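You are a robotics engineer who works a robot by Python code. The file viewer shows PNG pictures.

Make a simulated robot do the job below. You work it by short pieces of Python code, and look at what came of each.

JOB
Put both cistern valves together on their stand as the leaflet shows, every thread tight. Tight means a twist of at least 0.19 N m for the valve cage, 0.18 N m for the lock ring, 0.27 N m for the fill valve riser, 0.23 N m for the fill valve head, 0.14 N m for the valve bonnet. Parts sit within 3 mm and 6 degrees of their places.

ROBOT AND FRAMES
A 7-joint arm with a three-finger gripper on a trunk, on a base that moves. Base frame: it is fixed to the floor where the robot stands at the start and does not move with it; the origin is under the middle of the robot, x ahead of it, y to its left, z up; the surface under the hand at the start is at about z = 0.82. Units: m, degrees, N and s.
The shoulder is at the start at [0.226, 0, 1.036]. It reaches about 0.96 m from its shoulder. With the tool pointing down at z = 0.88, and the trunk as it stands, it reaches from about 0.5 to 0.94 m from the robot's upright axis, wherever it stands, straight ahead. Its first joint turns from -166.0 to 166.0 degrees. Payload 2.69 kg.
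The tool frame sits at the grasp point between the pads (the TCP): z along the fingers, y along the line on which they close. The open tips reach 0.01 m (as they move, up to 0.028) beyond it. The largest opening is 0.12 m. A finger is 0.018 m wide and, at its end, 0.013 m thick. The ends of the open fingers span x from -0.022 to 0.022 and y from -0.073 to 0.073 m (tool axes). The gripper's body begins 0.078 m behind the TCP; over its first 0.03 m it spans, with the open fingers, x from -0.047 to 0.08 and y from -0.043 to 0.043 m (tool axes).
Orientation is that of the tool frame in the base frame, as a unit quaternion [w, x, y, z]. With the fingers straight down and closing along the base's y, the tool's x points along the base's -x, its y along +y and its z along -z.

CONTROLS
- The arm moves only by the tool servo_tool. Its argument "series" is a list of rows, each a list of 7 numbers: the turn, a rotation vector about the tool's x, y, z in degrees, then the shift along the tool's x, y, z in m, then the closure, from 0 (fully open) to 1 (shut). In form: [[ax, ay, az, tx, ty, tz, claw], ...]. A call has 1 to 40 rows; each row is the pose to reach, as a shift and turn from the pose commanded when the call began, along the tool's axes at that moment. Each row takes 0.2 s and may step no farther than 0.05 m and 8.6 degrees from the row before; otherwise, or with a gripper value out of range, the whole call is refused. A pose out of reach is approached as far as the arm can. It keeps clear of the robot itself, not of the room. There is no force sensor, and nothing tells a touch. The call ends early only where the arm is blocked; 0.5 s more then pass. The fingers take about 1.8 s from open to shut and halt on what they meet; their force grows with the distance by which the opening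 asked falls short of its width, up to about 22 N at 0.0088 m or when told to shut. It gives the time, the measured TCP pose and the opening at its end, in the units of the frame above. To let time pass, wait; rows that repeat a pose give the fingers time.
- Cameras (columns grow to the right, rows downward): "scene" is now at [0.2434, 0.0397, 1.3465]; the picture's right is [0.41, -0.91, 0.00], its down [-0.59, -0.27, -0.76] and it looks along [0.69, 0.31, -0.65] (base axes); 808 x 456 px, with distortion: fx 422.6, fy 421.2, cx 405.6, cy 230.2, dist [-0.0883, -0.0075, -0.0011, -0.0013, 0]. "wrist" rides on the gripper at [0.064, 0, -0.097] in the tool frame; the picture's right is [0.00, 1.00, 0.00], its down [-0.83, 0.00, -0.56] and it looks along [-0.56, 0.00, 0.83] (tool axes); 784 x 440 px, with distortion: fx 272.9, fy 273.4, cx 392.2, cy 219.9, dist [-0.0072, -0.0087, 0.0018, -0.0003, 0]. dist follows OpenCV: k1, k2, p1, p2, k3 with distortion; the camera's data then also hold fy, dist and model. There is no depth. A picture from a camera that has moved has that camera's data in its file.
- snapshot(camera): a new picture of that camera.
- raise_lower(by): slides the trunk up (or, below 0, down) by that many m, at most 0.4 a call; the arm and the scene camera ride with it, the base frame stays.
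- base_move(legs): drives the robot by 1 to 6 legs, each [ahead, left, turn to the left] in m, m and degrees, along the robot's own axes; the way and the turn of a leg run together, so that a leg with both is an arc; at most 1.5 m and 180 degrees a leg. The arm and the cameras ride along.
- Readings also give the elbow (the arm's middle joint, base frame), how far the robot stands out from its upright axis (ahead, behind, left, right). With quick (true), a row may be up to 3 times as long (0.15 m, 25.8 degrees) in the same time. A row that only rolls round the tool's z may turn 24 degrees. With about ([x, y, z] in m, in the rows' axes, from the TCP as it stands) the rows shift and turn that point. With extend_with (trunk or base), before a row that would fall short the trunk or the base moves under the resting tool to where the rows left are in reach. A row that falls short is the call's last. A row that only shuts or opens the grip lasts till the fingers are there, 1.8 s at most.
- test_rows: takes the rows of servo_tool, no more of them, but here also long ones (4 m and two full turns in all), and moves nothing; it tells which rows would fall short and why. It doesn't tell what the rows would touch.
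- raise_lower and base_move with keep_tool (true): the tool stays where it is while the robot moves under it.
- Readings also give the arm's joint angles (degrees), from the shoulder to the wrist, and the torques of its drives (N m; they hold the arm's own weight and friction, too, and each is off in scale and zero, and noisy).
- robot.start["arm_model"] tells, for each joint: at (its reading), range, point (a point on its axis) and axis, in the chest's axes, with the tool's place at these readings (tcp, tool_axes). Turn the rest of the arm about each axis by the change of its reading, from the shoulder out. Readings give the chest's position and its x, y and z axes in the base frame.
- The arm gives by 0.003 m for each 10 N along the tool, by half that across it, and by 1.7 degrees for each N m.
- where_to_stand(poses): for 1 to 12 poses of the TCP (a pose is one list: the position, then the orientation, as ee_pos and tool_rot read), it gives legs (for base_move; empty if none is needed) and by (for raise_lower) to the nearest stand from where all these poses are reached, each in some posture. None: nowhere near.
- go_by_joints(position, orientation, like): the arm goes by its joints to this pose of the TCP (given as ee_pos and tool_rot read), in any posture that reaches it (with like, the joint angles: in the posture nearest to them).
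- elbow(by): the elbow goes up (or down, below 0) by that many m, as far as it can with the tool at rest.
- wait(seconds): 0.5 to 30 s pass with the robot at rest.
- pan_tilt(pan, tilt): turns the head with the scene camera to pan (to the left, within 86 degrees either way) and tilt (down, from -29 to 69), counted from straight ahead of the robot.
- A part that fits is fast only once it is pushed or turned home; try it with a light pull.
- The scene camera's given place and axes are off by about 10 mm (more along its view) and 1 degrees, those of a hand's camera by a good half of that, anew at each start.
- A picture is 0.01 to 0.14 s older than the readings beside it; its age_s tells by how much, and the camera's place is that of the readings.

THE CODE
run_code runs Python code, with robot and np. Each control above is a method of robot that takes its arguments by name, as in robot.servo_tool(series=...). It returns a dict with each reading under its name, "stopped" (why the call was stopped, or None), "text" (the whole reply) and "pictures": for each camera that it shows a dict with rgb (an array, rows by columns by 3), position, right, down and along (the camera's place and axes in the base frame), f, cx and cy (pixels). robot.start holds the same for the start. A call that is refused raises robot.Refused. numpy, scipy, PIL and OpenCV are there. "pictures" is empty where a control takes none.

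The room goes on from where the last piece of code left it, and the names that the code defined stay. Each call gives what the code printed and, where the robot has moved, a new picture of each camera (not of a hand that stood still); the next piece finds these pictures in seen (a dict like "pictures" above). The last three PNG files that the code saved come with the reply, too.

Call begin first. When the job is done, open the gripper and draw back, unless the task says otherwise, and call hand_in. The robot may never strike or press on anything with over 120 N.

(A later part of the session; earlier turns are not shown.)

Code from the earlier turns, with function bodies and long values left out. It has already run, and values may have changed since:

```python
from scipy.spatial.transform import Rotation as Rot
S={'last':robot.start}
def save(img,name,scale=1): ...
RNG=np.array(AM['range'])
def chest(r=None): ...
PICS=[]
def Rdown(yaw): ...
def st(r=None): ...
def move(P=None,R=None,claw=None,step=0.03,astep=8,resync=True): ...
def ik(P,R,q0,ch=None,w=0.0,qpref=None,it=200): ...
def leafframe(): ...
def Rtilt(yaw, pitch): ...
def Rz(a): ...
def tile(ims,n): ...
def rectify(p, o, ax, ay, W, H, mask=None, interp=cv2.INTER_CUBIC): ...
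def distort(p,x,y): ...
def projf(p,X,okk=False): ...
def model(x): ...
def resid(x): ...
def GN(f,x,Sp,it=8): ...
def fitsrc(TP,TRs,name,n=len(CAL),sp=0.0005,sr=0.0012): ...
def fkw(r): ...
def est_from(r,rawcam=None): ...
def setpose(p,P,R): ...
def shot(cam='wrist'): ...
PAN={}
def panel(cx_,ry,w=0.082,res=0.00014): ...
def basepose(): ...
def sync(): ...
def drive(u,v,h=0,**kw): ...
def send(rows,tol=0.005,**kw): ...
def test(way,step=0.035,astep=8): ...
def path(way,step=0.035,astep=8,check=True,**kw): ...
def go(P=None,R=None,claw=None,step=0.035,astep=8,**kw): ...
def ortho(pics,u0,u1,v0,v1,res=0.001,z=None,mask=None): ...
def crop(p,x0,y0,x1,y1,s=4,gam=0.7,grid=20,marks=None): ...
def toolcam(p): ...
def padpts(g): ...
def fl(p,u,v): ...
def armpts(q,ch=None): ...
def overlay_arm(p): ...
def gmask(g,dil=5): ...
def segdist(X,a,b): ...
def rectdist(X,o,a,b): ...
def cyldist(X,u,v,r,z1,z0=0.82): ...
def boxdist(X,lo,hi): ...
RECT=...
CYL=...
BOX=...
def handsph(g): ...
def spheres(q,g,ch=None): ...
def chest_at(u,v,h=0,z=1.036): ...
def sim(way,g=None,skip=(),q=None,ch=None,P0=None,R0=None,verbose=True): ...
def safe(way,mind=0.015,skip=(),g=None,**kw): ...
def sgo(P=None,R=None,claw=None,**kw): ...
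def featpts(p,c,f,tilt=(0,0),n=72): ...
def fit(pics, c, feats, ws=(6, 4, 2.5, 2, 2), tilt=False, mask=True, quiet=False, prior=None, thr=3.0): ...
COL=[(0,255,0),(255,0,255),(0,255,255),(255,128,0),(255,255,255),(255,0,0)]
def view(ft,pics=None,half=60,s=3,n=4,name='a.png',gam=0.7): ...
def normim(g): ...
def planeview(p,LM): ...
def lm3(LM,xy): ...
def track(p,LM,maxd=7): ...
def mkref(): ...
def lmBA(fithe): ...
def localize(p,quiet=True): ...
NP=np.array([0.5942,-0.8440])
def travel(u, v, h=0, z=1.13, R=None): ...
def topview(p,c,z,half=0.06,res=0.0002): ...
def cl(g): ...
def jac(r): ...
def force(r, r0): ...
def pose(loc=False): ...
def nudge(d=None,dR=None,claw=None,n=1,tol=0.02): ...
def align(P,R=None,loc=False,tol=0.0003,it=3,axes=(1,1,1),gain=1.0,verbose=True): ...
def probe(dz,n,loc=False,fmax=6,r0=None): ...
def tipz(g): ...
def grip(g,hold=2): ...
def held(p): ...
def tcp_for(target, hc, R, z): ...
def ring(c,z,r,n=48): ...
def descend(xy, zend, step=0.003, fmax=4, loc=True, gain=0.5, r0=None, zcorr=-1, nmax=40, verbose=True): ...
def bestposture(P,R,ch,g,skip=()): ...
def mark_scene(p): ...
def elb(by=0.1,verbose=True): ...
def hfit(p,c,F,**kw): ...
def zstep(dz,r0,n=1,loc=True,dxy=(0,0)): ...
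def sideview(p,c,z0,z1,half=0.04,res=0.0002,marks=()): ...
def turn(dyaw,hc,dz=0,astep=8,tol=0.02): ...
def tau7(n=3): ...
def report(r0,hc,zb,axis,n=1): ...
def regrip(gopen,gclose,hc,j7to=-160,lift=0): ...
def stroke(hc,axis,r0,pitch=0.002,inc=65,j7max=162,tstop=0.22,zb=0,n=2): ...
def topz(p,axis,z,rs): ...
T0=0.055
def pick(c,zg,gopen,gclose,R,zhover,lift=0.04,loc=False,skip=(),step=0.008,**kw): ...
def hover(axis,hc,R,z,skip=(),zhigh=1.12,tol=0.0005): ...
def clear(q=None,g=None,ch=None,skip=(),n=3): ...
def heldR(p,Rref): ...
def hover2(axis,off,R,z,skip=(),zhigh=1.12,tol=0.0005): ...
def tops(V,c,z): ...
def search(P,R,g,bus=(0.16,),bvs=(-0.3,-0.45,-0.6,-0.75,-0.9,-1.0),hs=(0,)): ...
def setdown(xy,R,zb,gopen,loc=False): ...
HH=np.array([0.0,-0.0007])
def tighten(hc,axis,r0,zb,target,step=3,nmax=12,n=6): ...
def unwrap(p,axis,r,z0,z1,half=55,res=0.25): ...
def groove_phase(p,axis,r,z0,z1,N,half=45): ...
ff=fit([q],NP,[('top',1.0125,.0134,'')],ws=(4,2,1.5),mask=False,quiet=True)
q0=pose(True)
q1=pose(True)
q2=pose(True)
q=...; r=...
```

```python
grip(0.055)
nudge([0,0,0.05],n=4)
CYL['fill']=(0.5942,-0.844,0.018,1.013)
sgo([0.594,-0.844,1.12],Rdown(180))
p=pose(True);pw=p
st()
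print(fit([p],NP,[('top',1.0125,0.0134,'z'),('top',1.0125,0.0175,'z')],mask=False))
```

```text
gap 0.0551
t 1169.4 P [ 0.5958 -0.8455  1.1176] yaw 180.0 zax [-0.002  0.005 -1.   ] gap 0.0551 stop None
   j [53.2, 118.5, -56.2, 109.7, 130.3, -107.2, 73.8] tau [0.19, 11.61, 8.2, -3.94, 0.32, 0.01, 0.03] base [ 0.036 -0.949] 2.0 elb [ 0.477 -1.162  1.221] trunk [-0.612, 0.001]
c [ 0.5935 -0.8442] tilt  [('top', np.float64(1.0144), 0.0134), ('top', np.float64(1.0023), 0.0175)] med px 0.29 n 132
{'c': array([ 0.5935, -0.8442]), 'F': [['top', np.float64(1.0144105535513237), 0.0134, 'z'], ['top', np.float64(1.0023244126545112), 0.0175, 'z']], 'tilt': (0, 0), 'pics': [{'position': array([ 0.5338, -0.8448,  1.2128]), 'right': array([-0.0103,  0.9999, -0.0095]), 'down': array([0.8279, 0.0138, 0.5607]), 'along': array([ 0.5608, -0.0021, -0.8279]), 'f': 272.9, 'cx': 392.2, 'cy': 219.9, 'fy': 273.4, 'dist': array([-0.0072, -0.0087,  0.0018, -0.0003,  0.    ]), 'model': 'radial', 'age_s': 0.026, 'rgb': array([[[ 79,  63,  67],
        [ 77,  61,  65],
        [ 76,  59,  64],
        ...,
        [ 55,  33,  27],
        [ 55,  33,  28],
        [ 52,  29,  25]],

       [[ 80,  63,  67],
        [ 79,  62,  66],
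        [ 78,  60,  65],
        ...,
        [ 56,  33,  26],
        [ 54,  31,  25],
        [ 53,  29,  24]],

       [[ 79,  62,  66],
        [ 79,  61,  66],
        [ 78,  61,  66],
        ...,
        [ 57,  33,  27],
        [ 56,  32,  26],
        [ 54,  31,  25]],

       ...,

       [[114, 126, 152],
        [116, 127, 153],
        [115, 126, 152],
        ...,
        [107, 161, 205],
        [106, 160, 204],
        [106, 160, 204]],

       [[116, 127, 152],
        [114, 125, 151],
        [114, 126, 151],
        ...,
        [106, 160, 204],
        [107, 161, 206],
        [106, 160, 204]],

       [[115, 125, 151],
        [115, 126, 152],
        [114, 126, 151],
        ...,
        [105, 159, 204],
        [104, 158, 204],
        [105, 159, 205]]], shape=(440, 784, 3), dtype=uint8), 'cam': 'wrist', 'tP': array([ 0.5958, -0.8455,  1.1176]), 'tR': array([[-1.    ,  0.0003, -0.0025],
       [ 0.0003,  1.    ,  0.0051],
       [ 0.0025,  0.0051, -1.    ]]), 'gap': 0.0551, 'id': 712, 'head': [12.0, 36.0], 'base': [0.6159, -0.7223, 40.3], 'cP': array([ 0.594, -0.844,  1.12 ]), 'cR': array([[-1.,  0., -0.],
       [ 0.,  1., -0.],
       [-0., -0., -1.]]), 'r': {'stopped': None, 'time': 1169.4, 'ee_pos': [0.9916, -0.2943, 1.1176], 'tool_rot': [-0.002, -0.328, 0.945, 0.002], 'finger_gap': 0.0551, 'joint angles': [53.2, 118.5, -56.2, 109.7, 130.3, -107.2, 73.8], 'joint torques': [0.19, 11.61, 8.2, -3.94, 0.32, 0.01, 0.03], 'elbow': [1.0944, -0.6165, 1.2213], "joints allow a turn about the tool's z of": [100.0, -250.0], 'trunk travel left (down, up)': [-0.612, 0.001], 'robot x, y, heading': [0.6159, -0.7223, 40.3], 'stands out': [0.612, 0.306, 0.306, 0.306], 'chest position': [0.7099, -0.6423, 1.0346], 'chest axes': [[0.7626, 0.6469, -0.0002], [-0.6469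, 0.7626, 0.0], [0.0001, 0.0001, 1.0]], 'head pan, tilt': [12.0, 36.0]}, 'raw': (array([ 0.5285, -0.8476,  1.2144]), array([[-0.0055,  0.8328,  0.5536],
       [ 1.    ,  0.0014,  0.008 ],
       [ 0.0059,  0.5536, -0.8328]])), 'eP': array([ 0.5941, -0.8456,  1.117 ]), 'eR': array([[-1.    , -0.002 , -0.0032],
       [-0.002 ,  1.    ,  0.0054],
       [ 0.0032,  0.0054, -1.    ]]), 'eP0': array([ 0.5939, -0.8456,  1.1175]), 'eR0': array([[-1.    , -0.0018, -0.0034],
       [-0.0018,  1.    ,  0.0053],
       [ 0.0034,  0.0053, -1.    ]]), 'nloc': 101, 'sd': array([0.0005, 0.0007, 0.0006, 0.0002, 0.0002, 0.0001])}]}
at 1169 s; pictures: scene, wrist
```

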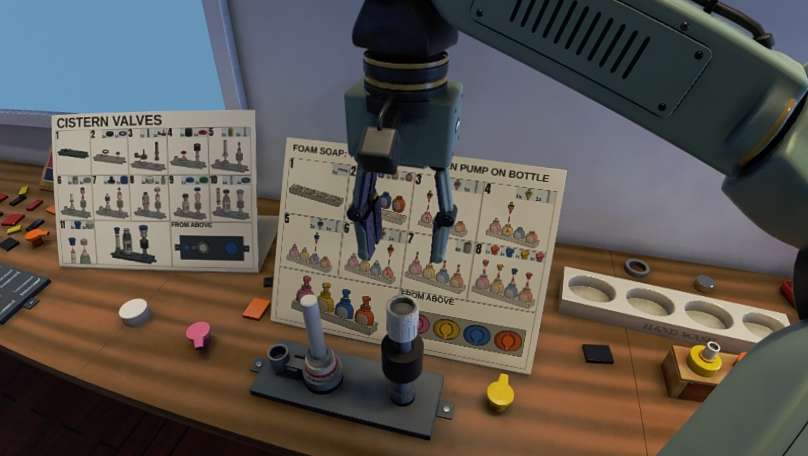

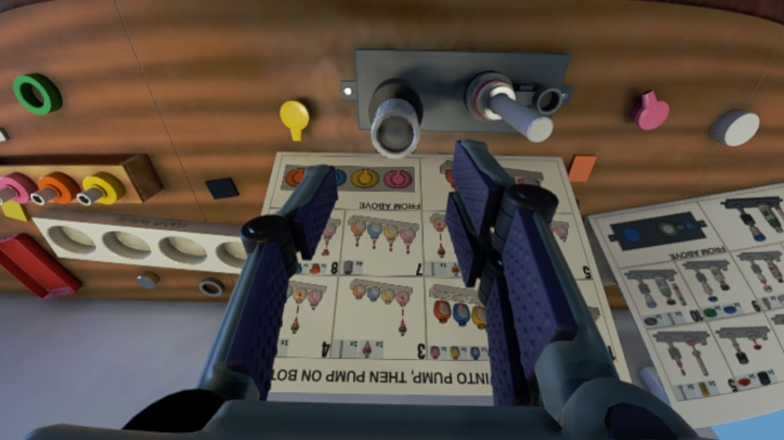

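```python
print(list(PAN.keys()))
ks=list(PAN.keys())
def pp(k): return panel(*k)
save(tile([pp(k) for k in [(0,1),(1,1),(2,1)]],3),'a.png')
save(tile([pp(k) for k in [(3,1),(4,1),(0,2)]],3),'b.png')
rest=[k for k in ks if k[1]==2 and k!=(0,2)]
save(tile([panel(*k,w=0.15,res=0.00016) for k in rest],len(rest)),'c.png')
```

```text
[(2, 0), (1, 0), (0, 0), (0, 1), (0, 2), (1, 1), (2, 1), (3, 1), (3, 0), (4, 0), (4, 1), (3.5, 2), (1.5, 2)]
at 1169 s; pictures: a.png, b.png, c.png
```

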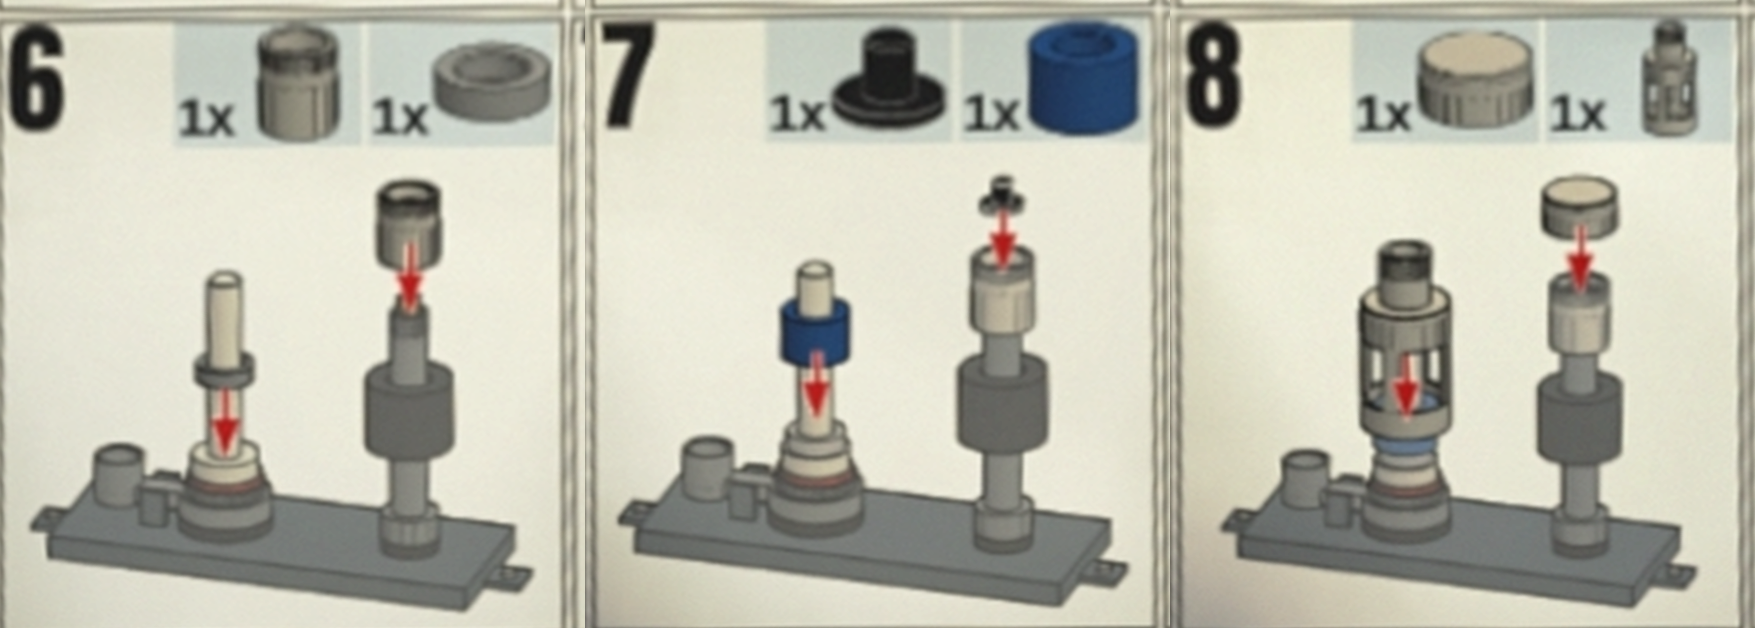

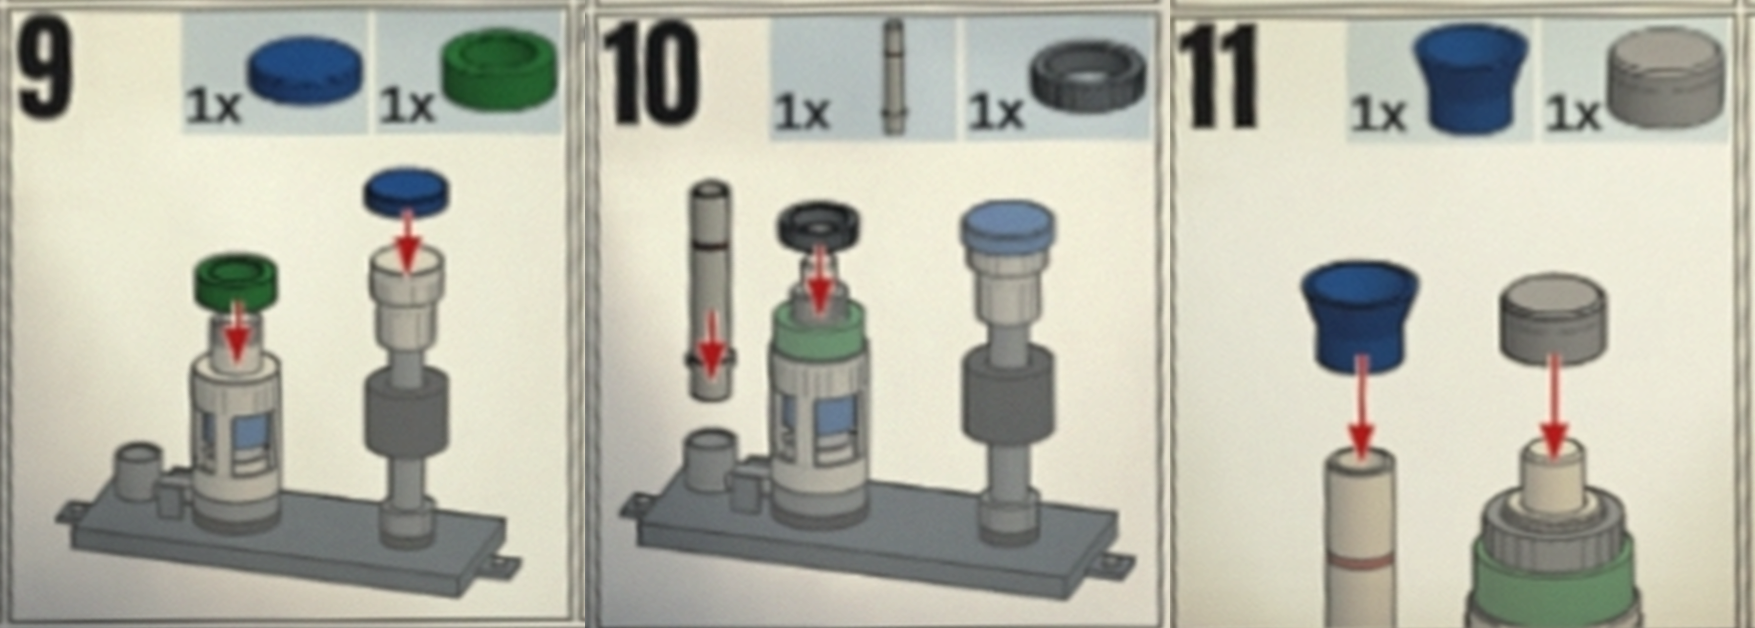

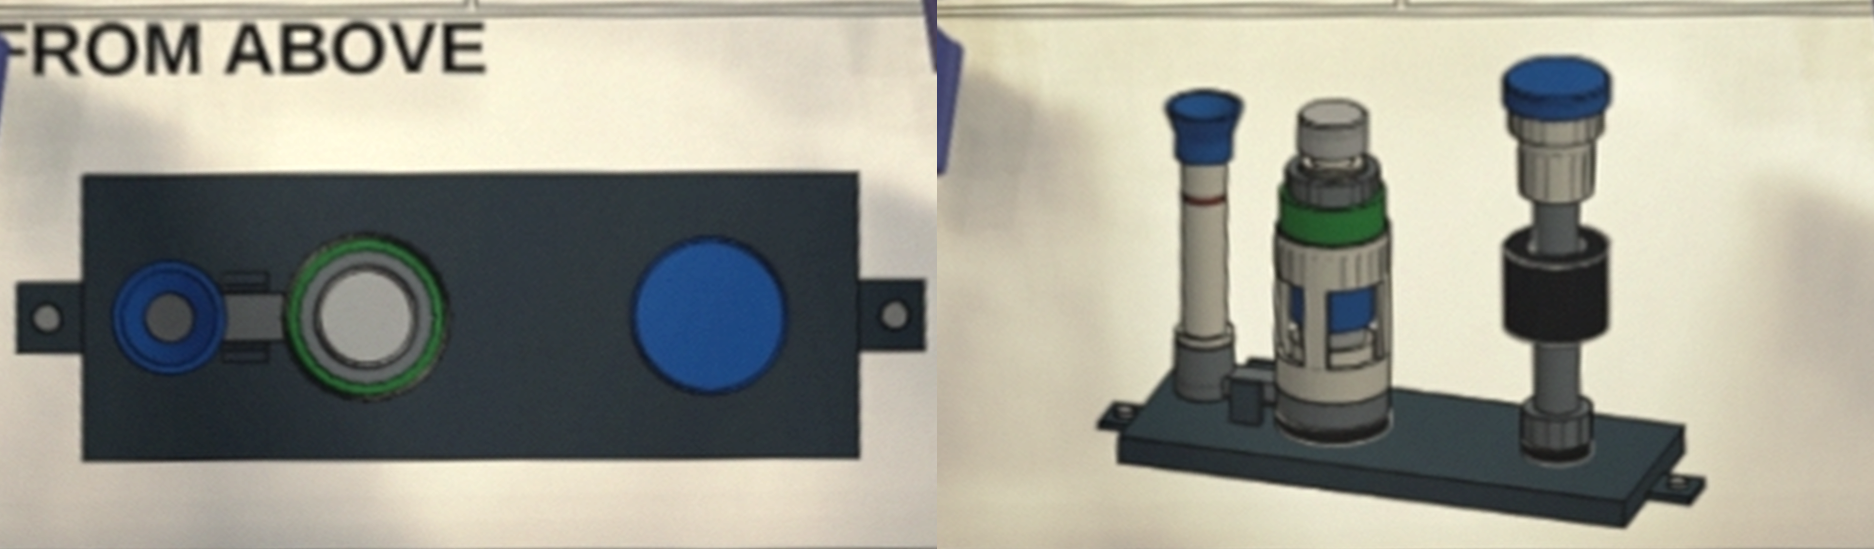

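```python
DI=np.array([0.837,-0.558])
def pics_of(X,n=8,maxd=0.6):
    o=[]
    for p in PICS:
        if p['cam']!='wrist': continue
        uv,ok=projf(p,X,True);uv=uv[0]
        if ok[0] and 20<uv[0]<764 and 20<uv[1]<420 and gmask(p['gap'])[int(uv[1]),int(uv[0])]>0:
            # leaflets in the way?
            seg=p['position']+np.linspace(0,.97,200)[:,None]*(X-p['position'])
            if min(rectdist(seg,*RECT[k]).min() for k in('cist','soap'))<0.002: continue
            o.append((np.linalg.norm(X-p['position']),p['id'],uv))
    o.sort(key=lambda a:a[0]);return [a for a in o if a[0]<maxd][:n]
o=pics_of(np.r_[DI,0.83]);print([(round(a[0],2),a[1]) for a in o])
save(tile([crop(PICS[i],uv[0]-30,uv[1]-30,uv[0]+30,uv[1]+30,6,0.5) for d,i,uv in o],4),'a.png')
for yaw,pitch in ((180,0),(180,10),(180,20),(270,0),(90,0),(135,0),(360,0)):
    print('yaw',yaw,pitch);search(np.r_[DI,0.855],Rtilt(yaw,pitch),0.03,bus=(0.1,0.155),bvs=(-0.55,-0.7,-0.85,-1.0))
```

```text
[(np.float64(0.23), 44), (np.float64(0.31), 16), (np.float64(0.34), 152), (np.float64(0.35), 601), (np.float64(0.39), 17), (np.float64(0.42), 19), (np.float64(0.42), 25), (np.float64(0.43), 53)]
yaw 180 0
0.1 -0.55 0 [-0.017, -0.014, -0.011, -0.008] ([(-0.008, 'soap', 'fore'), (0.01, 'cist', 'hand')], array([  46.,  124., -113.,  101.,  123.,  -65.,   40.]))
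0.1 -0.7 0 [-0.023, -0.019, -0.016, -0.013] ([(-0.013, 'soap', 'fore'), (0.01, 'cist', 'hand')], array([  27.,  124., -116.,   96.,  125.,  -65.,   54.]))
0.1 -0.85 0 [-0.028, -0.021, -0.017, -0.014] ([(-0.014, 'soap', 'fore'), (0.01, 'cist', 'hand')], array([   2.,  124., -127.,   82.,  134.,  -65.,   58.]))
0.1 -1.0 0 [-0.026, -0.02, -0.015, -0.015] ([(-0.015, 'soap', 'fore'), (0.01, 'cist', 'hand')], array([ -27.,  117., -147.,   52.,  149.,  -72.,   54.]))
0.155 -0.55 0 [-0.019, -0.016, -0.013, -0.011] ([(-0.011, 'soap', 'fore'), (0.01, 'cist', 'hand')], array([  55.,  124., -106.,  112.,  118.,  -65.,   47.]))
0.155 -0.7 0 [-0.029, -0.021, -0.018, -0.015] ([(-0.015, 'soap', 'fore'), (0.01, 'cist', 'hand')], array([  33.,  124., -109.,  108.,  120.,  -65.,   62.]))
0.155 -0.85 0 [-0.034, -0.024, -0.019, -0.016] ([(-0.016, 'soap', 'fore'), (0.01, 'cist', 'hand')], array([   8.,  124., -118.,   94.,  126.,  -65.,   69.]))
0.155 -1.0 0 [-0.033, -0.024, -0.018, -0.015] ([(-0.015, 'soap', 'fore'), (0.01, 'cist', 'hand')], array([ -25.,  124., -145.,   68.,  148.,  -65.,   61.]))
yaw 180 10
0.1 -0.55 0 [0.0, 0.0, 0.0, 0.0] ([(0.0, 'soap', 'wrist'), (0.01, 'cist', 'fing')], array([  52.,  124., -108.,  110.,  111.,  -57.,   49.]))
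0.1 -0.7 0 [0.0, 0.0, 0.0, 0.0] ([(0.0, 'soap', 'wrist'), (0.01, 'cist', 'fing')], array([  31.,  124., -111.,  105.,  111.,  -60.,   65.]))
0.1 -0.85 0 [-0.002, 0.0, 0.0, 0.0] ([(0.0, 'soap', 'wrist'), (0.01, 'cist', 'fing')], array([   6.,  124., -121.,   91.,  117.,  -61.,   71.]))
0.1 -1.0 0 [-0.001, 0.0, 0.0, 0.0] ([(0.0, 'soap', 'wrist'), (0.01, 'cist', 'fing')], array([ -26.,  123., -147.,   64.,  140.,  -61.,   63.]))
0.155 -0.55 0 [0.0, 0.0, 0.0, 0.0] ([(0.0, 'soap', 'wrist'), (0.01, 'cist', 'fing')], array([  60.,  124., -102.,  121.,  107.,  -58.,   55.]))
0.155 -0.7 0 [-0.002, 0.0, 0.0, 0.0] ([(0.0, 'soap', 'wrist'), (0.01, 'cist', 'fing')], array([  37.,  124., -105.,  116.,  106.,  -61.,   73.]))
0.155 -0.85 0 [-0.007, -0.002, 0.0, 0.0] ([(0.0, 'soap', 'wrist'), (0.01, 'cist', 'fing')], array([  11.,  124., -113.,  102.,  111.,  -62.,   81.]))
0.155 -1.0 0 [-0.006, -0.002, 0.0, 0.0] ([(0.0, 'soap', 'wrist'), (0.01, 'cist', 'fing')], array([ -20.,  124., -134.,   77.,  128.,  -62.,   76.]))
yaw 180 20
0.1 -0.55 0 [0.0, 0.0, 0.0, 0.0] ([(0.0, 'soap', 'wrist'), (0.008, 'cist', 'fing')], array([  57.,  124., -106.,  118.,   96.,  -51.,   61.]))
0.1 -0.7 0 [0.0, 0.0, 0.0, 0.0] ([(0.0, 'soap', 'wrist'), (0.008, 'cist', 'fing')], array([  34.,  124., -108.,  113.,   95.,  -56.,   78.]))
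0.1 -0.85 0 [0.0, 0.0, 0.0, 0.0] ([(0.0, 'soap', 'wrist'), (0.008, 'cist', 'fing')], array([   9.,  124., -117.,   99.,  101.,  -59.,   85.]))
0.1 -1.0 0 [0.0, 0.0, 0.0, 0.0] ([(0.0, 'soap', 'wrist'), (0.008, 'cist', 'fing')], array([ -23.,  124., -140.,   74.,  121.,  -57.,   78.]))
0.155 -0.55 0 [0.0, 0.0, 0.0, 0.0] ([(0.0, 'soap', 'wrist'), (0.008, 'cist', 'fing')], array([  64.,  124., -101.,  128.,   92.,  -52.,   67.]))
0.155 -0.7 0 [0.0, 0.0, 0.0, 0.0] ([(0.0, 'soap', 'wrist'), (0.008, 'cist', 'fing')], array([  39.,  124., -103.,  123.,   92.,  -59.,   86.]))
0.155 -0.85 0 [0.0, 0.0, 0.0, 0.0] ([(0.0, 'soap', 'wrist'), (0.008, 'cist', 'fing')], array([  12.,  124., -111.,  109.,   97.,  -62.,   94.]))
0.155 -1.0 0 [0.0, 0.0, 0.0, 0.0] ([(0.0, 'soap', 'wrist'), (0.008, 'cist', 'fing')], array([ -18.,  124., -128.,   84.,  110.,  -61.,   90.]))
yaw 270 0
0.1 -0.55 0 [-0.017, -0.014, -0.011, -0.008] ([(-0.008, 'soap', 'fore'), (0.009, 'cist', 'hand')], array([  46.,  124., -113.,  101.,  123.,  -65.,  -50.]))
0.1 -0.7 0 [-0.023, -0.019, -0.016, -0.013] ([(-0.013, 'soap', 'fore'), (0.009, 'cist', 'hand')], array([  27.,  124., -116.,   96.,  125.,  -65.,  -36.]))
0.1 -0.85 0 [-0.028, -0.021, -0.017, -0.014] ([(-0.014, 'soap', 'fore'), (0.009, 'cist', 'hand')], array([   2.,  124., -128.,   82.,  134.,  -65.,  -32.]))
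0.1 -1.0 0 [-0.026, -0.02, -0.015, -0.015] ([(-0.015, 'soap', 'fore'), (0.009, 'cist', 'hand')], array([ -27.,  117., -147.,   52.,  149.,  -72.,  -36.]))
0.155 -0.55 0 [-0.019, -0.016, -0.013, -0.011] ([(-0.011, 'soap', 'fore'), (0.009, 'cist', 'hand')], array([  55.,  124., -106.,  112.,  118.,  -65.,  -43.]))
0.155 -0.7 0 [-0.029, -0.021, -0.018, -0.015] ([(-0.015, 'soap', 'fore'), (0.009, 'cist', 'hand')], array([  33.,  124., -109.,  108.,  120.,  -65.,  -28.]))
0.155 -0.85 0 [-0.034, -0.024, -0.019, -0.016] ([(-0.016, 'soap', 'fore'), (0.009, 'cist', 'hand')], array([   8.,  124., -118.,   94.,  126.,  -65.,  -21.]))
0.155 -1.0 0 [-0.033, -0.024, -0.018, -0.015] ([(-0.015, 'soap', 'fore'), (0.009, 'cist', 'hand')], array([ -25.,  124., -145.,   68.,  148.,  -65.,  -29.]))
yaw 90 0
0.1 -0.55 0 [-0.017, -0.014, -0.011, -0.008] ([(-0.008, 'soap', 'fore'), (-0.003, 'cist', 'hand')], array([  46.,  124., -113.,  101.,  123.,  -65.,  130.]))
0.1 -0.7 0 [-0.023, -0.019, -0.016, -0.013] ([(-0.013, 'soap', 'fore'), (-0.003, 'cist', 'hand')], array([  27.,  124., -116.,   96.,  125.,  -65.,  144.]))
0.1 -0.85 0 [-0.028, -0.021, -0.017, -0.014] ([(-0.014, 'soap', 'fore'), (-0.003, 'cist', 'hand')], array([   2.,  124., -128.,   82.,  134.,  -65.,  148.]))
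0.1 -1.0 0 [-0.026, -0.02, -0.015, -0.015] ([(-0.015, 'soap', 'fore'), (-0.003, 'cist', 'hand')], array([ -27.,  117., -147.,   52.,  149.,  -72.,  144.]))
0.155 -0.55 0 [-0.019, -0.016, -0.013, -0.011] ([(-0.011, 'soap', 'fore'), (-0.003, 'cist', 'hand')], array([  55.,  124., -106.,  112.,  118.,  -65.,  137.]))
0.155 -0.7 0 [-0.029, -0.021, -0.018, -0.015] ([(-0.015, 'soap', 'fore'), (-0.003, 'cist', 'hand')], array([  33.,  124., -109.,  108.,  120.,  -65.,  152.]))
0.155 -0.85 0 [-0.034, -0.024, -0.019, -0.016] ([(-0.016, 'soap', 'fore'), (-0.003, 'cist', 'hand')], array([   8.,  124., -118.,   94.,  126.,  -65.,  159.]))
0.155 -1.0 0 [-0.033, -0.024, -0.018, -0.015] ([(-0.015, 'soap', 'fore'), (-0.003, 'cist', 'hand')], array([ -25.,  124., -145.,   68.,  148.,  -65.,  151.]))
yaw 135 0
0.1 -0.55 0 [-0.017, -0.014, -0.011, -0.008] ([(-0.008, 'soap', 'fore'), (0.009, 'cist', 'hand')], array([  46.,  124., -113.,  101.,  123.,  -65.,   85.]))
0.1 -0.7 0 [-0.023, -0.019, -0.016, -0.013] ([(-0.013, 'soap', 'fore'), (0.009, 'cist', 'hand')], array([  27.,  124., -116.,   96.,  125.,  -65.,   99.]))
0.1 -0.85 0 [-0.028, -0.021, -0.017, -0.014] ([(-0.014, 'soap', 'fore'), (0.009, 'cist', 'hand')], array([   2.,  124., -128.,   82.,  134.,  -65.,  103.]))
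0.1 -1.0 0 [-0.026, -0.02, -0.015, -0.015] ([(-0.015, 'soap', 'fore'), (0.009, 'cist', 'hand')], array([ -27.,  117., -147.,   52.,  149.,  -72.,   99.]))
0.155 -0.55 0 [-0.019, -0.016, -0.013, -0.011] ([(-0.011, 'soap', 'fore'), (0.009, 'cist', 'hand')], array([  55.,  124., -106.,  112.,  118.,  -65.,   91.]))
0.155 -0.7 0 [-0.029, -0.021, -0.018, -0.015] ([(-0.015, 'soap', 'fore'), (0.009, 'cist', 'hand')], array([  33.,  124., -109.,  108.,  120.,  -65.,  107.]))
0.155 -0.85 0 [-0.034, -0.024, -0.019, -0.016] ([(-0.016, 'soap', 'fore'), (0.009, 'cist', 'hand')], array([   8.,  124., -118.,   94.,  126.,  -65.,  114.]))
0.155 -1.0 0 [-0.033, -0.024, -0.018, -0.015] ([(-0.015, 'soap', 'fore'), (0.009, 'cist', 'hand')], array([ -25.,  124., -145.,   68.,  148.,  -65.,  106.]))
yaw 360 0
at 1169 s; pictures: a.png
```

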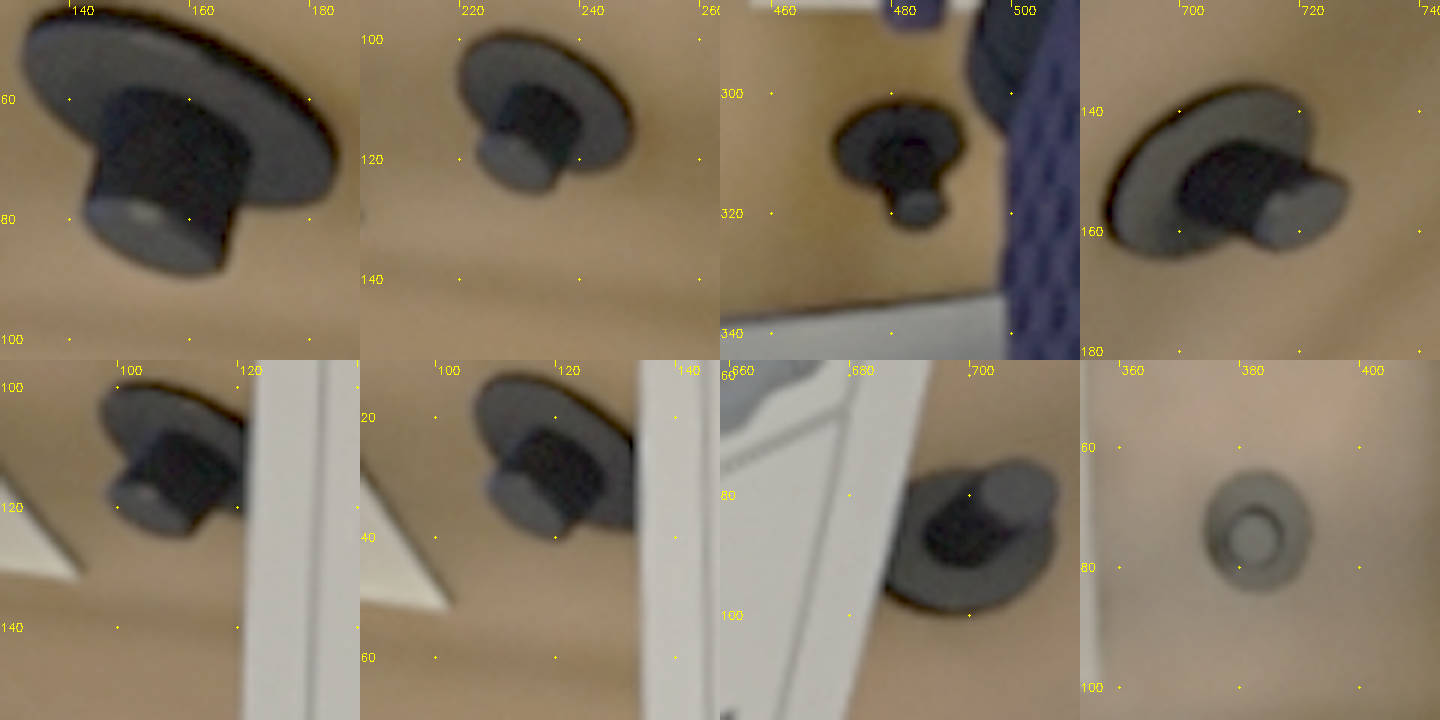

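```python
def rectpts(k,n=40):
    o,a,b=RECT[k];t=np.linspace(0,1,n)[:,None]
    return np.vstack([o+a*t,o+b*t,o+a+b*t,o+b+a*t])
def ov(p,s=1,extra=()):
    mk=[]
    for i,k in enumerate(('cist','soap','rib0')):
        uv,ok=projf(p,rectpts(k,80),True);mk.append((uv[ok],COL[i]))
    for X in extra:
        uv,ok=projf(p,X,True);mk.append((uv[ok],(255,0,255)))
    h,w=p['rgb'].shape[:2]
    return crop(p,0,0,784,440,s,0.7,grid=0,marks=mk)
save(tile([ov(PICS[i]) for i in (53,152,44,16,601,17)],2),'a.png')
for i in (53,152,44,16,601,17): print(i,PICS[i]['position'].round(3),PICS[i]['along'].round(2))
print(RNG)
```

```text
53 [ 0.789 -0.538  1.253] [ 0.57 -0.01 -0.82]
152 [ 0.938 -0.817  1.024] [ 0.    0.56 -0.83]
44 [ 0.668 -0.45   0.946] [ 0.96  0.21 -0.2 ]
16 [ 0.635 -0.447  1.042] [ 0.84  0.18 -0.52]
601 [ 0.567 -0.581  1.045] [ 0.18 -0.53 -0.83]
17 [ 0.61  -0.329  1.041] [ 0.84  0.18 -0.52]
[[-164.  164.]
 [ -66.  124.]
 [-147.  147.]
 [   2.  147.]
 [-164.  164.]
 [-115.  115.]
 [-172.  172.]]
at 1169 s; pictures: a.png
```

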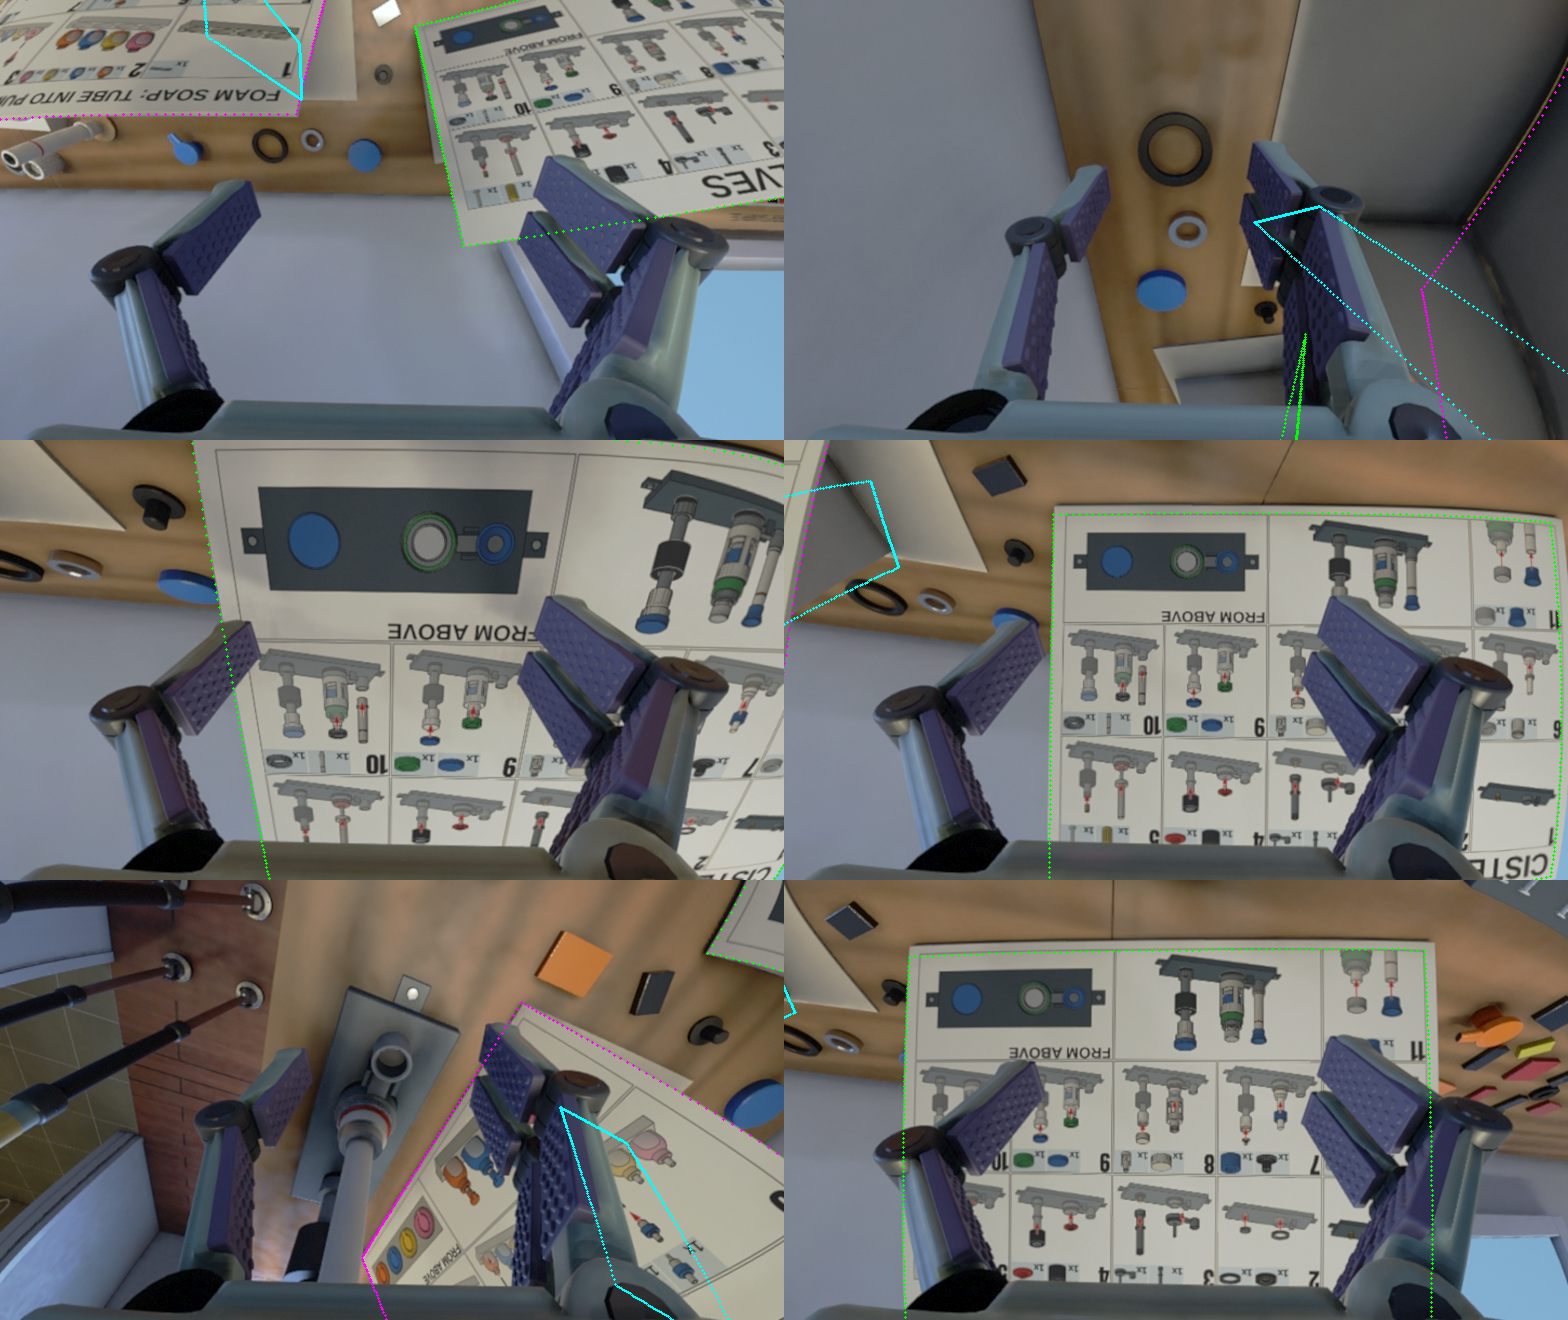

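```python
def Rlean(yaw,du,dv):
    # wrist leans by du degrees toward +u and dv degrees toward +v
    return Rot.from_rotvec(np.radians([-dv,du,0])).as_matrix()@Rdown(yaw)
fd=fit([PICS[i] for i in (53,152,44,16,601)],DI,[('top',0.8255,0.012,'zr'),('top',0.839,0.0055,'zr')],mask=False,ws=(4,3,2,2))
view(fd,half=32,s=5,n=5)
DI=fd['c']
import time;t0=time.time();out=[]
for (bu,bv,h) in ((0.1,-0.55,0),(0.1,-0.45,-10),(0.12,-0.35,-20),(0.12,-0.2,-30)):
  ch=chest_at(bu,bv,h)
  for yaw in (180,165,195):
    for du,dv in ((0,0),(0,2),(-5,2),(-10,2),(-10,4),(-15,4),(-20,4),(-20,7)):
        R=Rlean(yaw,du,dv);P=np.r_[DI,0.829]-R[:,2]*0.024
        q,e=ik(P,R,[46,124,-113,101,123,-65,40],ch,w=0.5,qpref=[46,130,-113,101,123,-65,40],it=70)
        c=clear(q,0.026,ch,n=2);out.append((c[0][0],bu,bv,h,yaw,du,dv,c,q.round(0),round(e,4)))
out.sort(key=lambda a:-a[0])
for a in out[:14]: print(a[1:])
print(time.time()-t0)
```

```text
c [ 0.8363 -0.5592] tilt  [('top', np.float64(0.8224), np.float64(0.0132)), ('top', np.float64(0.8376), np.float64(0.0057))] med px 0.40 n 658
(0.1, -0.55, 0, 180, -10, 2, [(0.007, 'soap', 'wrist'), (0.01, 'cist', 'fing')], array([  52.,  124., -108.,  111.,  109.,  -59.,   51.]), np.float64(0.0))
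(0.1, -0.55, 0, 180, -10, 4, [(0.007, 'cist', 'hand'), (0.014, 'soap', 'wrist')], array([  51.,  124., -108.,  111.,  107.,  -60.,   53.]), np.float64(0.0))
(0.1, -0.55, 0, 180, -15, 4, [(0.007, 'cist', 'fing'), (0.011, 'soap', 'hand')], array([  53.,  124., -107.,  115.,  100.,  -57.,   59.]), np.float64(0.0))
(0.1, -0.55, 0, 165, -10, 2, [(0.007, 'cist', 'fing'), (0.007, 'soap', 'wrist')], array([  52.,  124., -108.,  111.,  109.,  -59.,   66.]), np.float64(0.0))
(0.1, -0.55, 0, 195, -10, 2, [(0.007, 'cist', 'fing'), (0.007, 'soap', 'hand')], array([  52.,  124., -108.,  111.,  109.,  -59.,   36.]), np.float64(0.0))
(0.1, -0.45, -10, 180, -10, 2, [(0.007, 'soap', 'wrist'), (0.01, 'cist', 'fing')], array([  48.,  124., -109.,  109.,  110.,  -57.,   43.]), np.float64(0.0))
(0.1, -0.45, -10, 180, -10, 4, [(0.007, 'cist', 'hand'), (0.014, 'soap', 'wrist')], array([  47.,  124., -109.,  109.,  108.,  -59.,   45.]), np.float64(0.0))
(0.1, -0.45, -10, 180, -15, 4, [(0.007, 'cist', 'fing'), (0.011, 'soap', 'hand')], array([  50.,  124., -108.,  114.,  102.,  -55.,   50.]), np.float64(0.0))
(0.1, -0.45, -10, 165, -10, 2, [(0.007, 'cist', 'fing'), (0.007, 'soap', 'wrist')], array([  48.,  124., -109.,  109.,  110.,  -57.,   58.]), np.float64(0.0))
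(0.1, -0.45, -10, 195, -10, 2, [(0.007, 'cist', 'fing'), (0.007, 'soap', 'hand')], array([  48.,  124., -109.,  109.,  110.,  -57.,   28.]), np.float64(0.0))
(0.12, -0.35, -20, 180, -10, 2, [(0.007, 'soap', 'wrist'), (0.01, 'cist', 'fing')], array([  45.,  124., -110.,  109.,  111.,  -56.,   34.]), np.float64(0.0))
(0.12, -0.35, -20, 180, -10, 4, [(0.007, 'cist', 'hand'), (0.014, 'soap', 'wrist')], array([  45.,  124., -109.,  109.,  109.,  -58.,   37.]), np.float64(0.0))
(0.12, -0.35, -20, 180, -15, 4, [(0.007, 'cist', 'fing'), (0.011, 'soap', 'hand')], array([  48.,  124., -108.,  114.,  103.,  -53.,   41.]), np.float64(0.0))
(0.12, -0.35, -20, 165, -10, 2, [(0.007, 'cist', 'fing'), (0.007, 'soap', 'wrist')], array([  45.,  124., -110.,  109.,  111.,  -56.,   49.]), np.float64(0.0))
1.9476749897003174
at 1169 s; pictures: a.png
```

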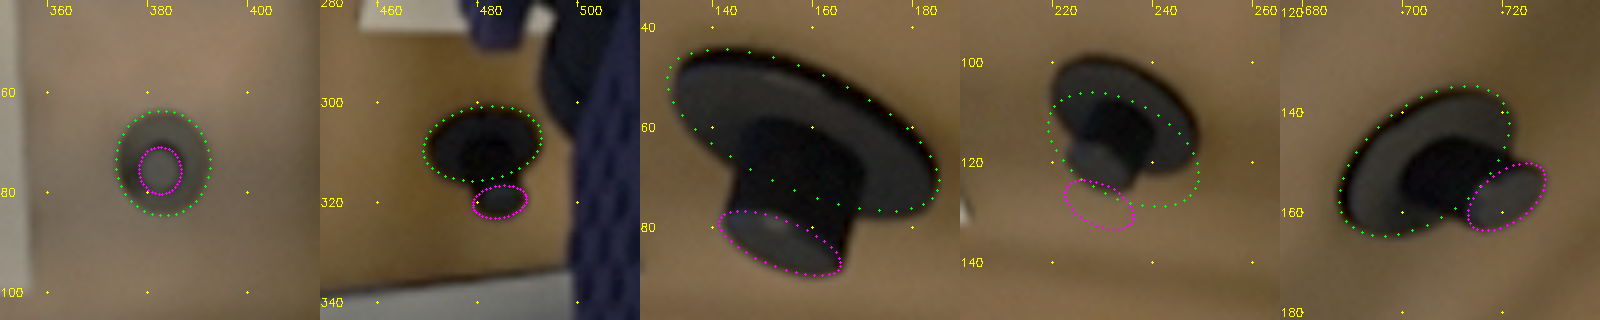

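```python
from scipy.optimize import minimize
def evalpose(x,ch,g=0.024,tipP=None):
    yaw,du,dv=x;R=Rlean(yaw,du,dv);P=(np.r_[DI,0.829] if tipP is None else tipP)-R[:,2]*0.024
    q,e=ik(P,R,[46,124,-110,105,110,-60,40+180-yaw],ch,w=0.5,qpref=[46,130,-110,105,110,-60,40+180-yaw],it=50)
    return clear(q,g,ch,n=3),q,e
t0=time.time()
ch=chest_at(0.1,-0.5,-5)
for x0 in ((180,-10,3),(150,-20,8),(135,-10,3),(120,-25,10),(180,-35,15),(210,-25,8),(240,-15,5),(270,-10,3),(270,-30,12),(90,-30,12)):
    def f(x):
        c,q,e=evalpose(x,ch);return -c[0][0]-0.1*c[1][0]+e*10
    s=minimize(f,x0,method='Nelder-Mead',options=dict(initial_simplex=np.array(x0)+np.vstack([np.zeros(3),np.diag([12,-6,3])]),maxfev=60))
    c,q,e=evalpose(s.x,ch);print(s.x.round(0),c,q.round(0),round(e,4))
print(time.time()-t0)
```

```text
[179. -10.   3.] [(0.009, 'cist', 'hand'), (0.012, 'soap', 'wrist'), (0.082, 'rib0', 'hand')] [  50.  124. -108.  111.  107.  -59.   50.] 0.0
[180. -11.   4.] [(0.009, 'cist', 'hand'), (0.012, 'soap', 'wrist'), (0.082, 'rib0', 'hand')] [  50.  124. -108.  111.  107.  -59.   49.] 0.0
[ 89. -17.   6.] [(0.018, 'cist', 'hand'), (0.019, 'soap', 'hand'), (0.085, 'rib0', 'hand')] [  52.  124. -107.  117.   96.  -57.  150.] 0.0
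[ 79. -32.  11.] [(0.018, 'cist', 'fing'), (0.018, 'soap', 'hand'), (0.031, 'flush', 'fore')] [ 58.  99. -93. 129.  61. -81. 172.] 0.0
[181. -49.   6.] [(0.006, 'cist', 'fing'), (0.008, 'soap', 'hand'), (0.019, 'flush', 'fore')] [  65.  103. -102.  139.   37.  -67.   86.] 0.0
[184. -32.   6.] [(0.007, 'cist', 'fing'), (0.008, 'soap', 'hand'), (0.087, 'rib0', 'hand')] [  57.  122. -105.  129.   70.  -53.   75.] 0.0
[277.  -9.   4.] [(0.015, 'cist', 'hand'), (0.015, 'soap', 'wrist'), (0.037, 'rib0', 'hand')] [  49.  124. -109.  110.  108.  -60.  -48.] 0.0
[273. -12.   5.] [(0.016, 'cist', 'hand'), (0.016, 'soap', 'wrist'), (0.037, 'rib0', 'hand')] [  50.  124. -108.  112.  105.  -59.  -41.] 0.0
[298. -23.   8.] [(0.016, 'cist', 'hand'), (0.018, 'soap', 'hand'), (0.054, 'rib0', 'hand')] [  53.  124. -106.  122.   86.  -56.  -50.] 0.0
[ 83. -38.  12.] [(0.016, 'cist', 'fing'), (0.018, 'soap', 'hand'), (0.022, 'flush', 'fore')] [ 59.  99. -95. 133.  53. -79. 172.] 0.0
5.399143218994141
at 1169 s; pictures: none, as the robot has not moved
```

```python
travel(0.1,-0.55)
r=robot.pan_tilt(pan=0,tilt=36);S['last']=r
ch=chest()
for x in ((90,-17,6),(90,-14,5),(90,-12,5),(90,-10,4),(100,-14,5),(90,-8,4)):
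    c,q,e=evalpose(x,ch);print(x,c[:2],q.round(0),round(e,4))
ps=shot('scene')
```

```text
t 1174.8 P [ 0.6796 -0.4539  1.1281] yaw 177.6 zax [-0.002  0.005 -1.   ] gap 0.0551 stop None
   j [49.1, 120.1, -58.3, 105.2, 129.6, -107.7, 73.3] tau [0.21, 12.61, 8.1, -3.97, 0.33, -0.03, 0.1] base [ 0.1   -0.551] -0.4 elb [ 0.542 -0.762  1.231] trunk [-0.611, 0.002]
(90, -17, 6) [(0.017, 'cist', 'hand'), (0.018, 'soap', 'wrist')] [  52.  124. -106.  117.   96.  -59.  153.] 0.0
(90, -14, 5) [(0.015, 'cist', 'hand'), (0.015, 'soap', 'wrist')] [  51.  124. -107.  114.  101.  -59.  149.] 0.0
(90, -12, 5) [(0.012, 'cist', 'hand'), (0.016, 'soap', 'wrist')] [  50.  124. -108.  113.  104.  -60.  147.] 0.0
(90, -10, 4) [(0.01, 'cist', 'hand'), (0.014, 'soap', 'wrist')] [  50.  124. -108.  111.  107.  -61.  144.] 0.0
(100, -14, 5) [(0.014, 'cist', 'hand'), (0.015, 'soap', 'wrist')] [  51.  124. -107.  114.  101.  -59.  139.] 0.0
(90, -8, 4) [(0.007, 'cist', 'hand'), (0.014, 'soap', 'wrist')] [  49.  124. -109.  109.  110.  -62.  141.] 0.0
at 1176 s; pictures: scene, wrist
```

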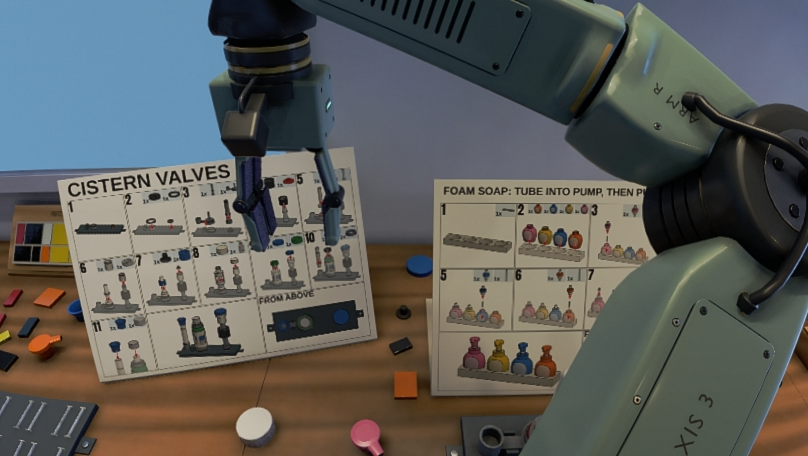

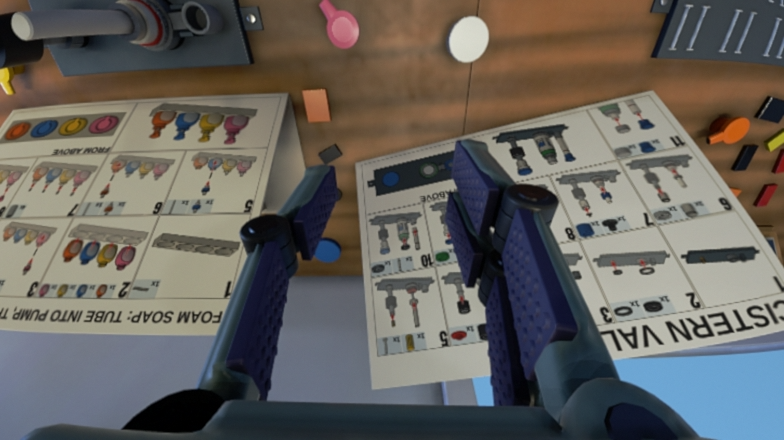

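```python
RD=Rlean(180,-10,3);tipc=np.r_[DI,0.8305];PD=tipc-RD[:,2]*0.023
q=np.array([50,124,-108,111,107,-59,50.])
for d in (0,0.02,0.04,0.06,0.09,0.12,0.16,0.2):
    o=[]
    for off in (np.array([-0.17,0.05,1]),np.array([-0.4,0.0,1]),np.array([-0.6,0.0,1])):
        P=PD+off*d;q_,e=ik(P,RD,q,w=0.5,qpref=[46,130,-110,105,110,-60,40],it=50);o.append(clear(q_,0.024,n=2))
    print(d,o)
P=PD+np.array([-0.5,0.0,1])*0.2
sgo(P,RD,cl(0.024));elb(0.1)
p=pose(True);print(p['nloc'],p['eP']-p['eP0'],p['eP']-S['P'])
save(ov(p,2,[ring(DI,0.8255,0.0132)]),'a.png')
```

```text
0 [[(0.009, 'cist', 'hand'), (0.01, 'soap', 'wrist')], [(0.009, 'cist', 'hand'), (0.01, 'soap', 'wrist')], [(0.009, 'cist', 'hand'), (0.01, 'soap', 'wrist')]]
0.02 [[(0.007, 'soap', 'hand'), (0.01, 'cist', 'fing')], [(0.004, 'soap', 'hand'), (0.012, 'cist', 'fing')], [(0.003, 'soap', 'hand'), (0.013, 'cist', 'fing')]]
0.04 [[(0.003, 'soap', 'hand'), (0.013, 'cist', 'fing')], [(0.001, 'soap', 'hand'), (0.016, 'cist', 'fing')], [(0.001, 'soap', 'hand'), (0.019, 'cist', 'fing')]]
0.06 [[(0.004, 'soap', 'hand'), (0.018, 'cist', 'fing')], [(-0.001, 'soap', 'hand'), (0.023, 'cist', 'fing')], [(0.0, 'soap', 'hand'), (0.023, 'cist', 'fing')]]
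0.09 [[(0.005, 'soap', 'hand'), (0.022, 'cist', 'fing')], [(0.001, 'soap', 'hand'), (0.032, 'cist', 'fing')], [(0.005, 'soap', 'fing'), (0.041, 'cist', 'fing')]]
0.12 [[(0.007, 'soap', 'hand'), (0.03, 'cist', 'fing')], [(0.006, 'soap', 'fing'), (0.051, 'cist', 'fing')], [(0.013, 'soap', 'fing'), (0.068, 'cist', 'fing')]]
0.16 [[(0.014, 'soap', 'fing'), (0.05, 'cist', 'fing')], [(0.013, 'soap', 'fing'), (0.081, 'cist', 'fing')], [(0.031, 'soap', 'fing'), (0.094, 'rib0', 'fing')]]
0.2 [[(0.022, 'soap', 'fing'), (0.073, 'cist', 'fing')], [(0.036, 'soap', 'fing'), (0.1, 'rib0', 'fing')], [(0.069, 'soap', 'fing'), (0.106, 'rib0', 'fing')]]
elbow z 1.2289 j [ 68. 121. -66. 116. 118. -92.  55.] dP [0.2 4.5 0.2] None [(0.054, 'soap', 'fing'), (0.107, 'rib0', 'fing')]
211 [-0.0011 -0.0006 -0.0001] [-0.0014  0.0034 -0.0005]
at 1178 s; pictures: scene, wrist, a.png
```

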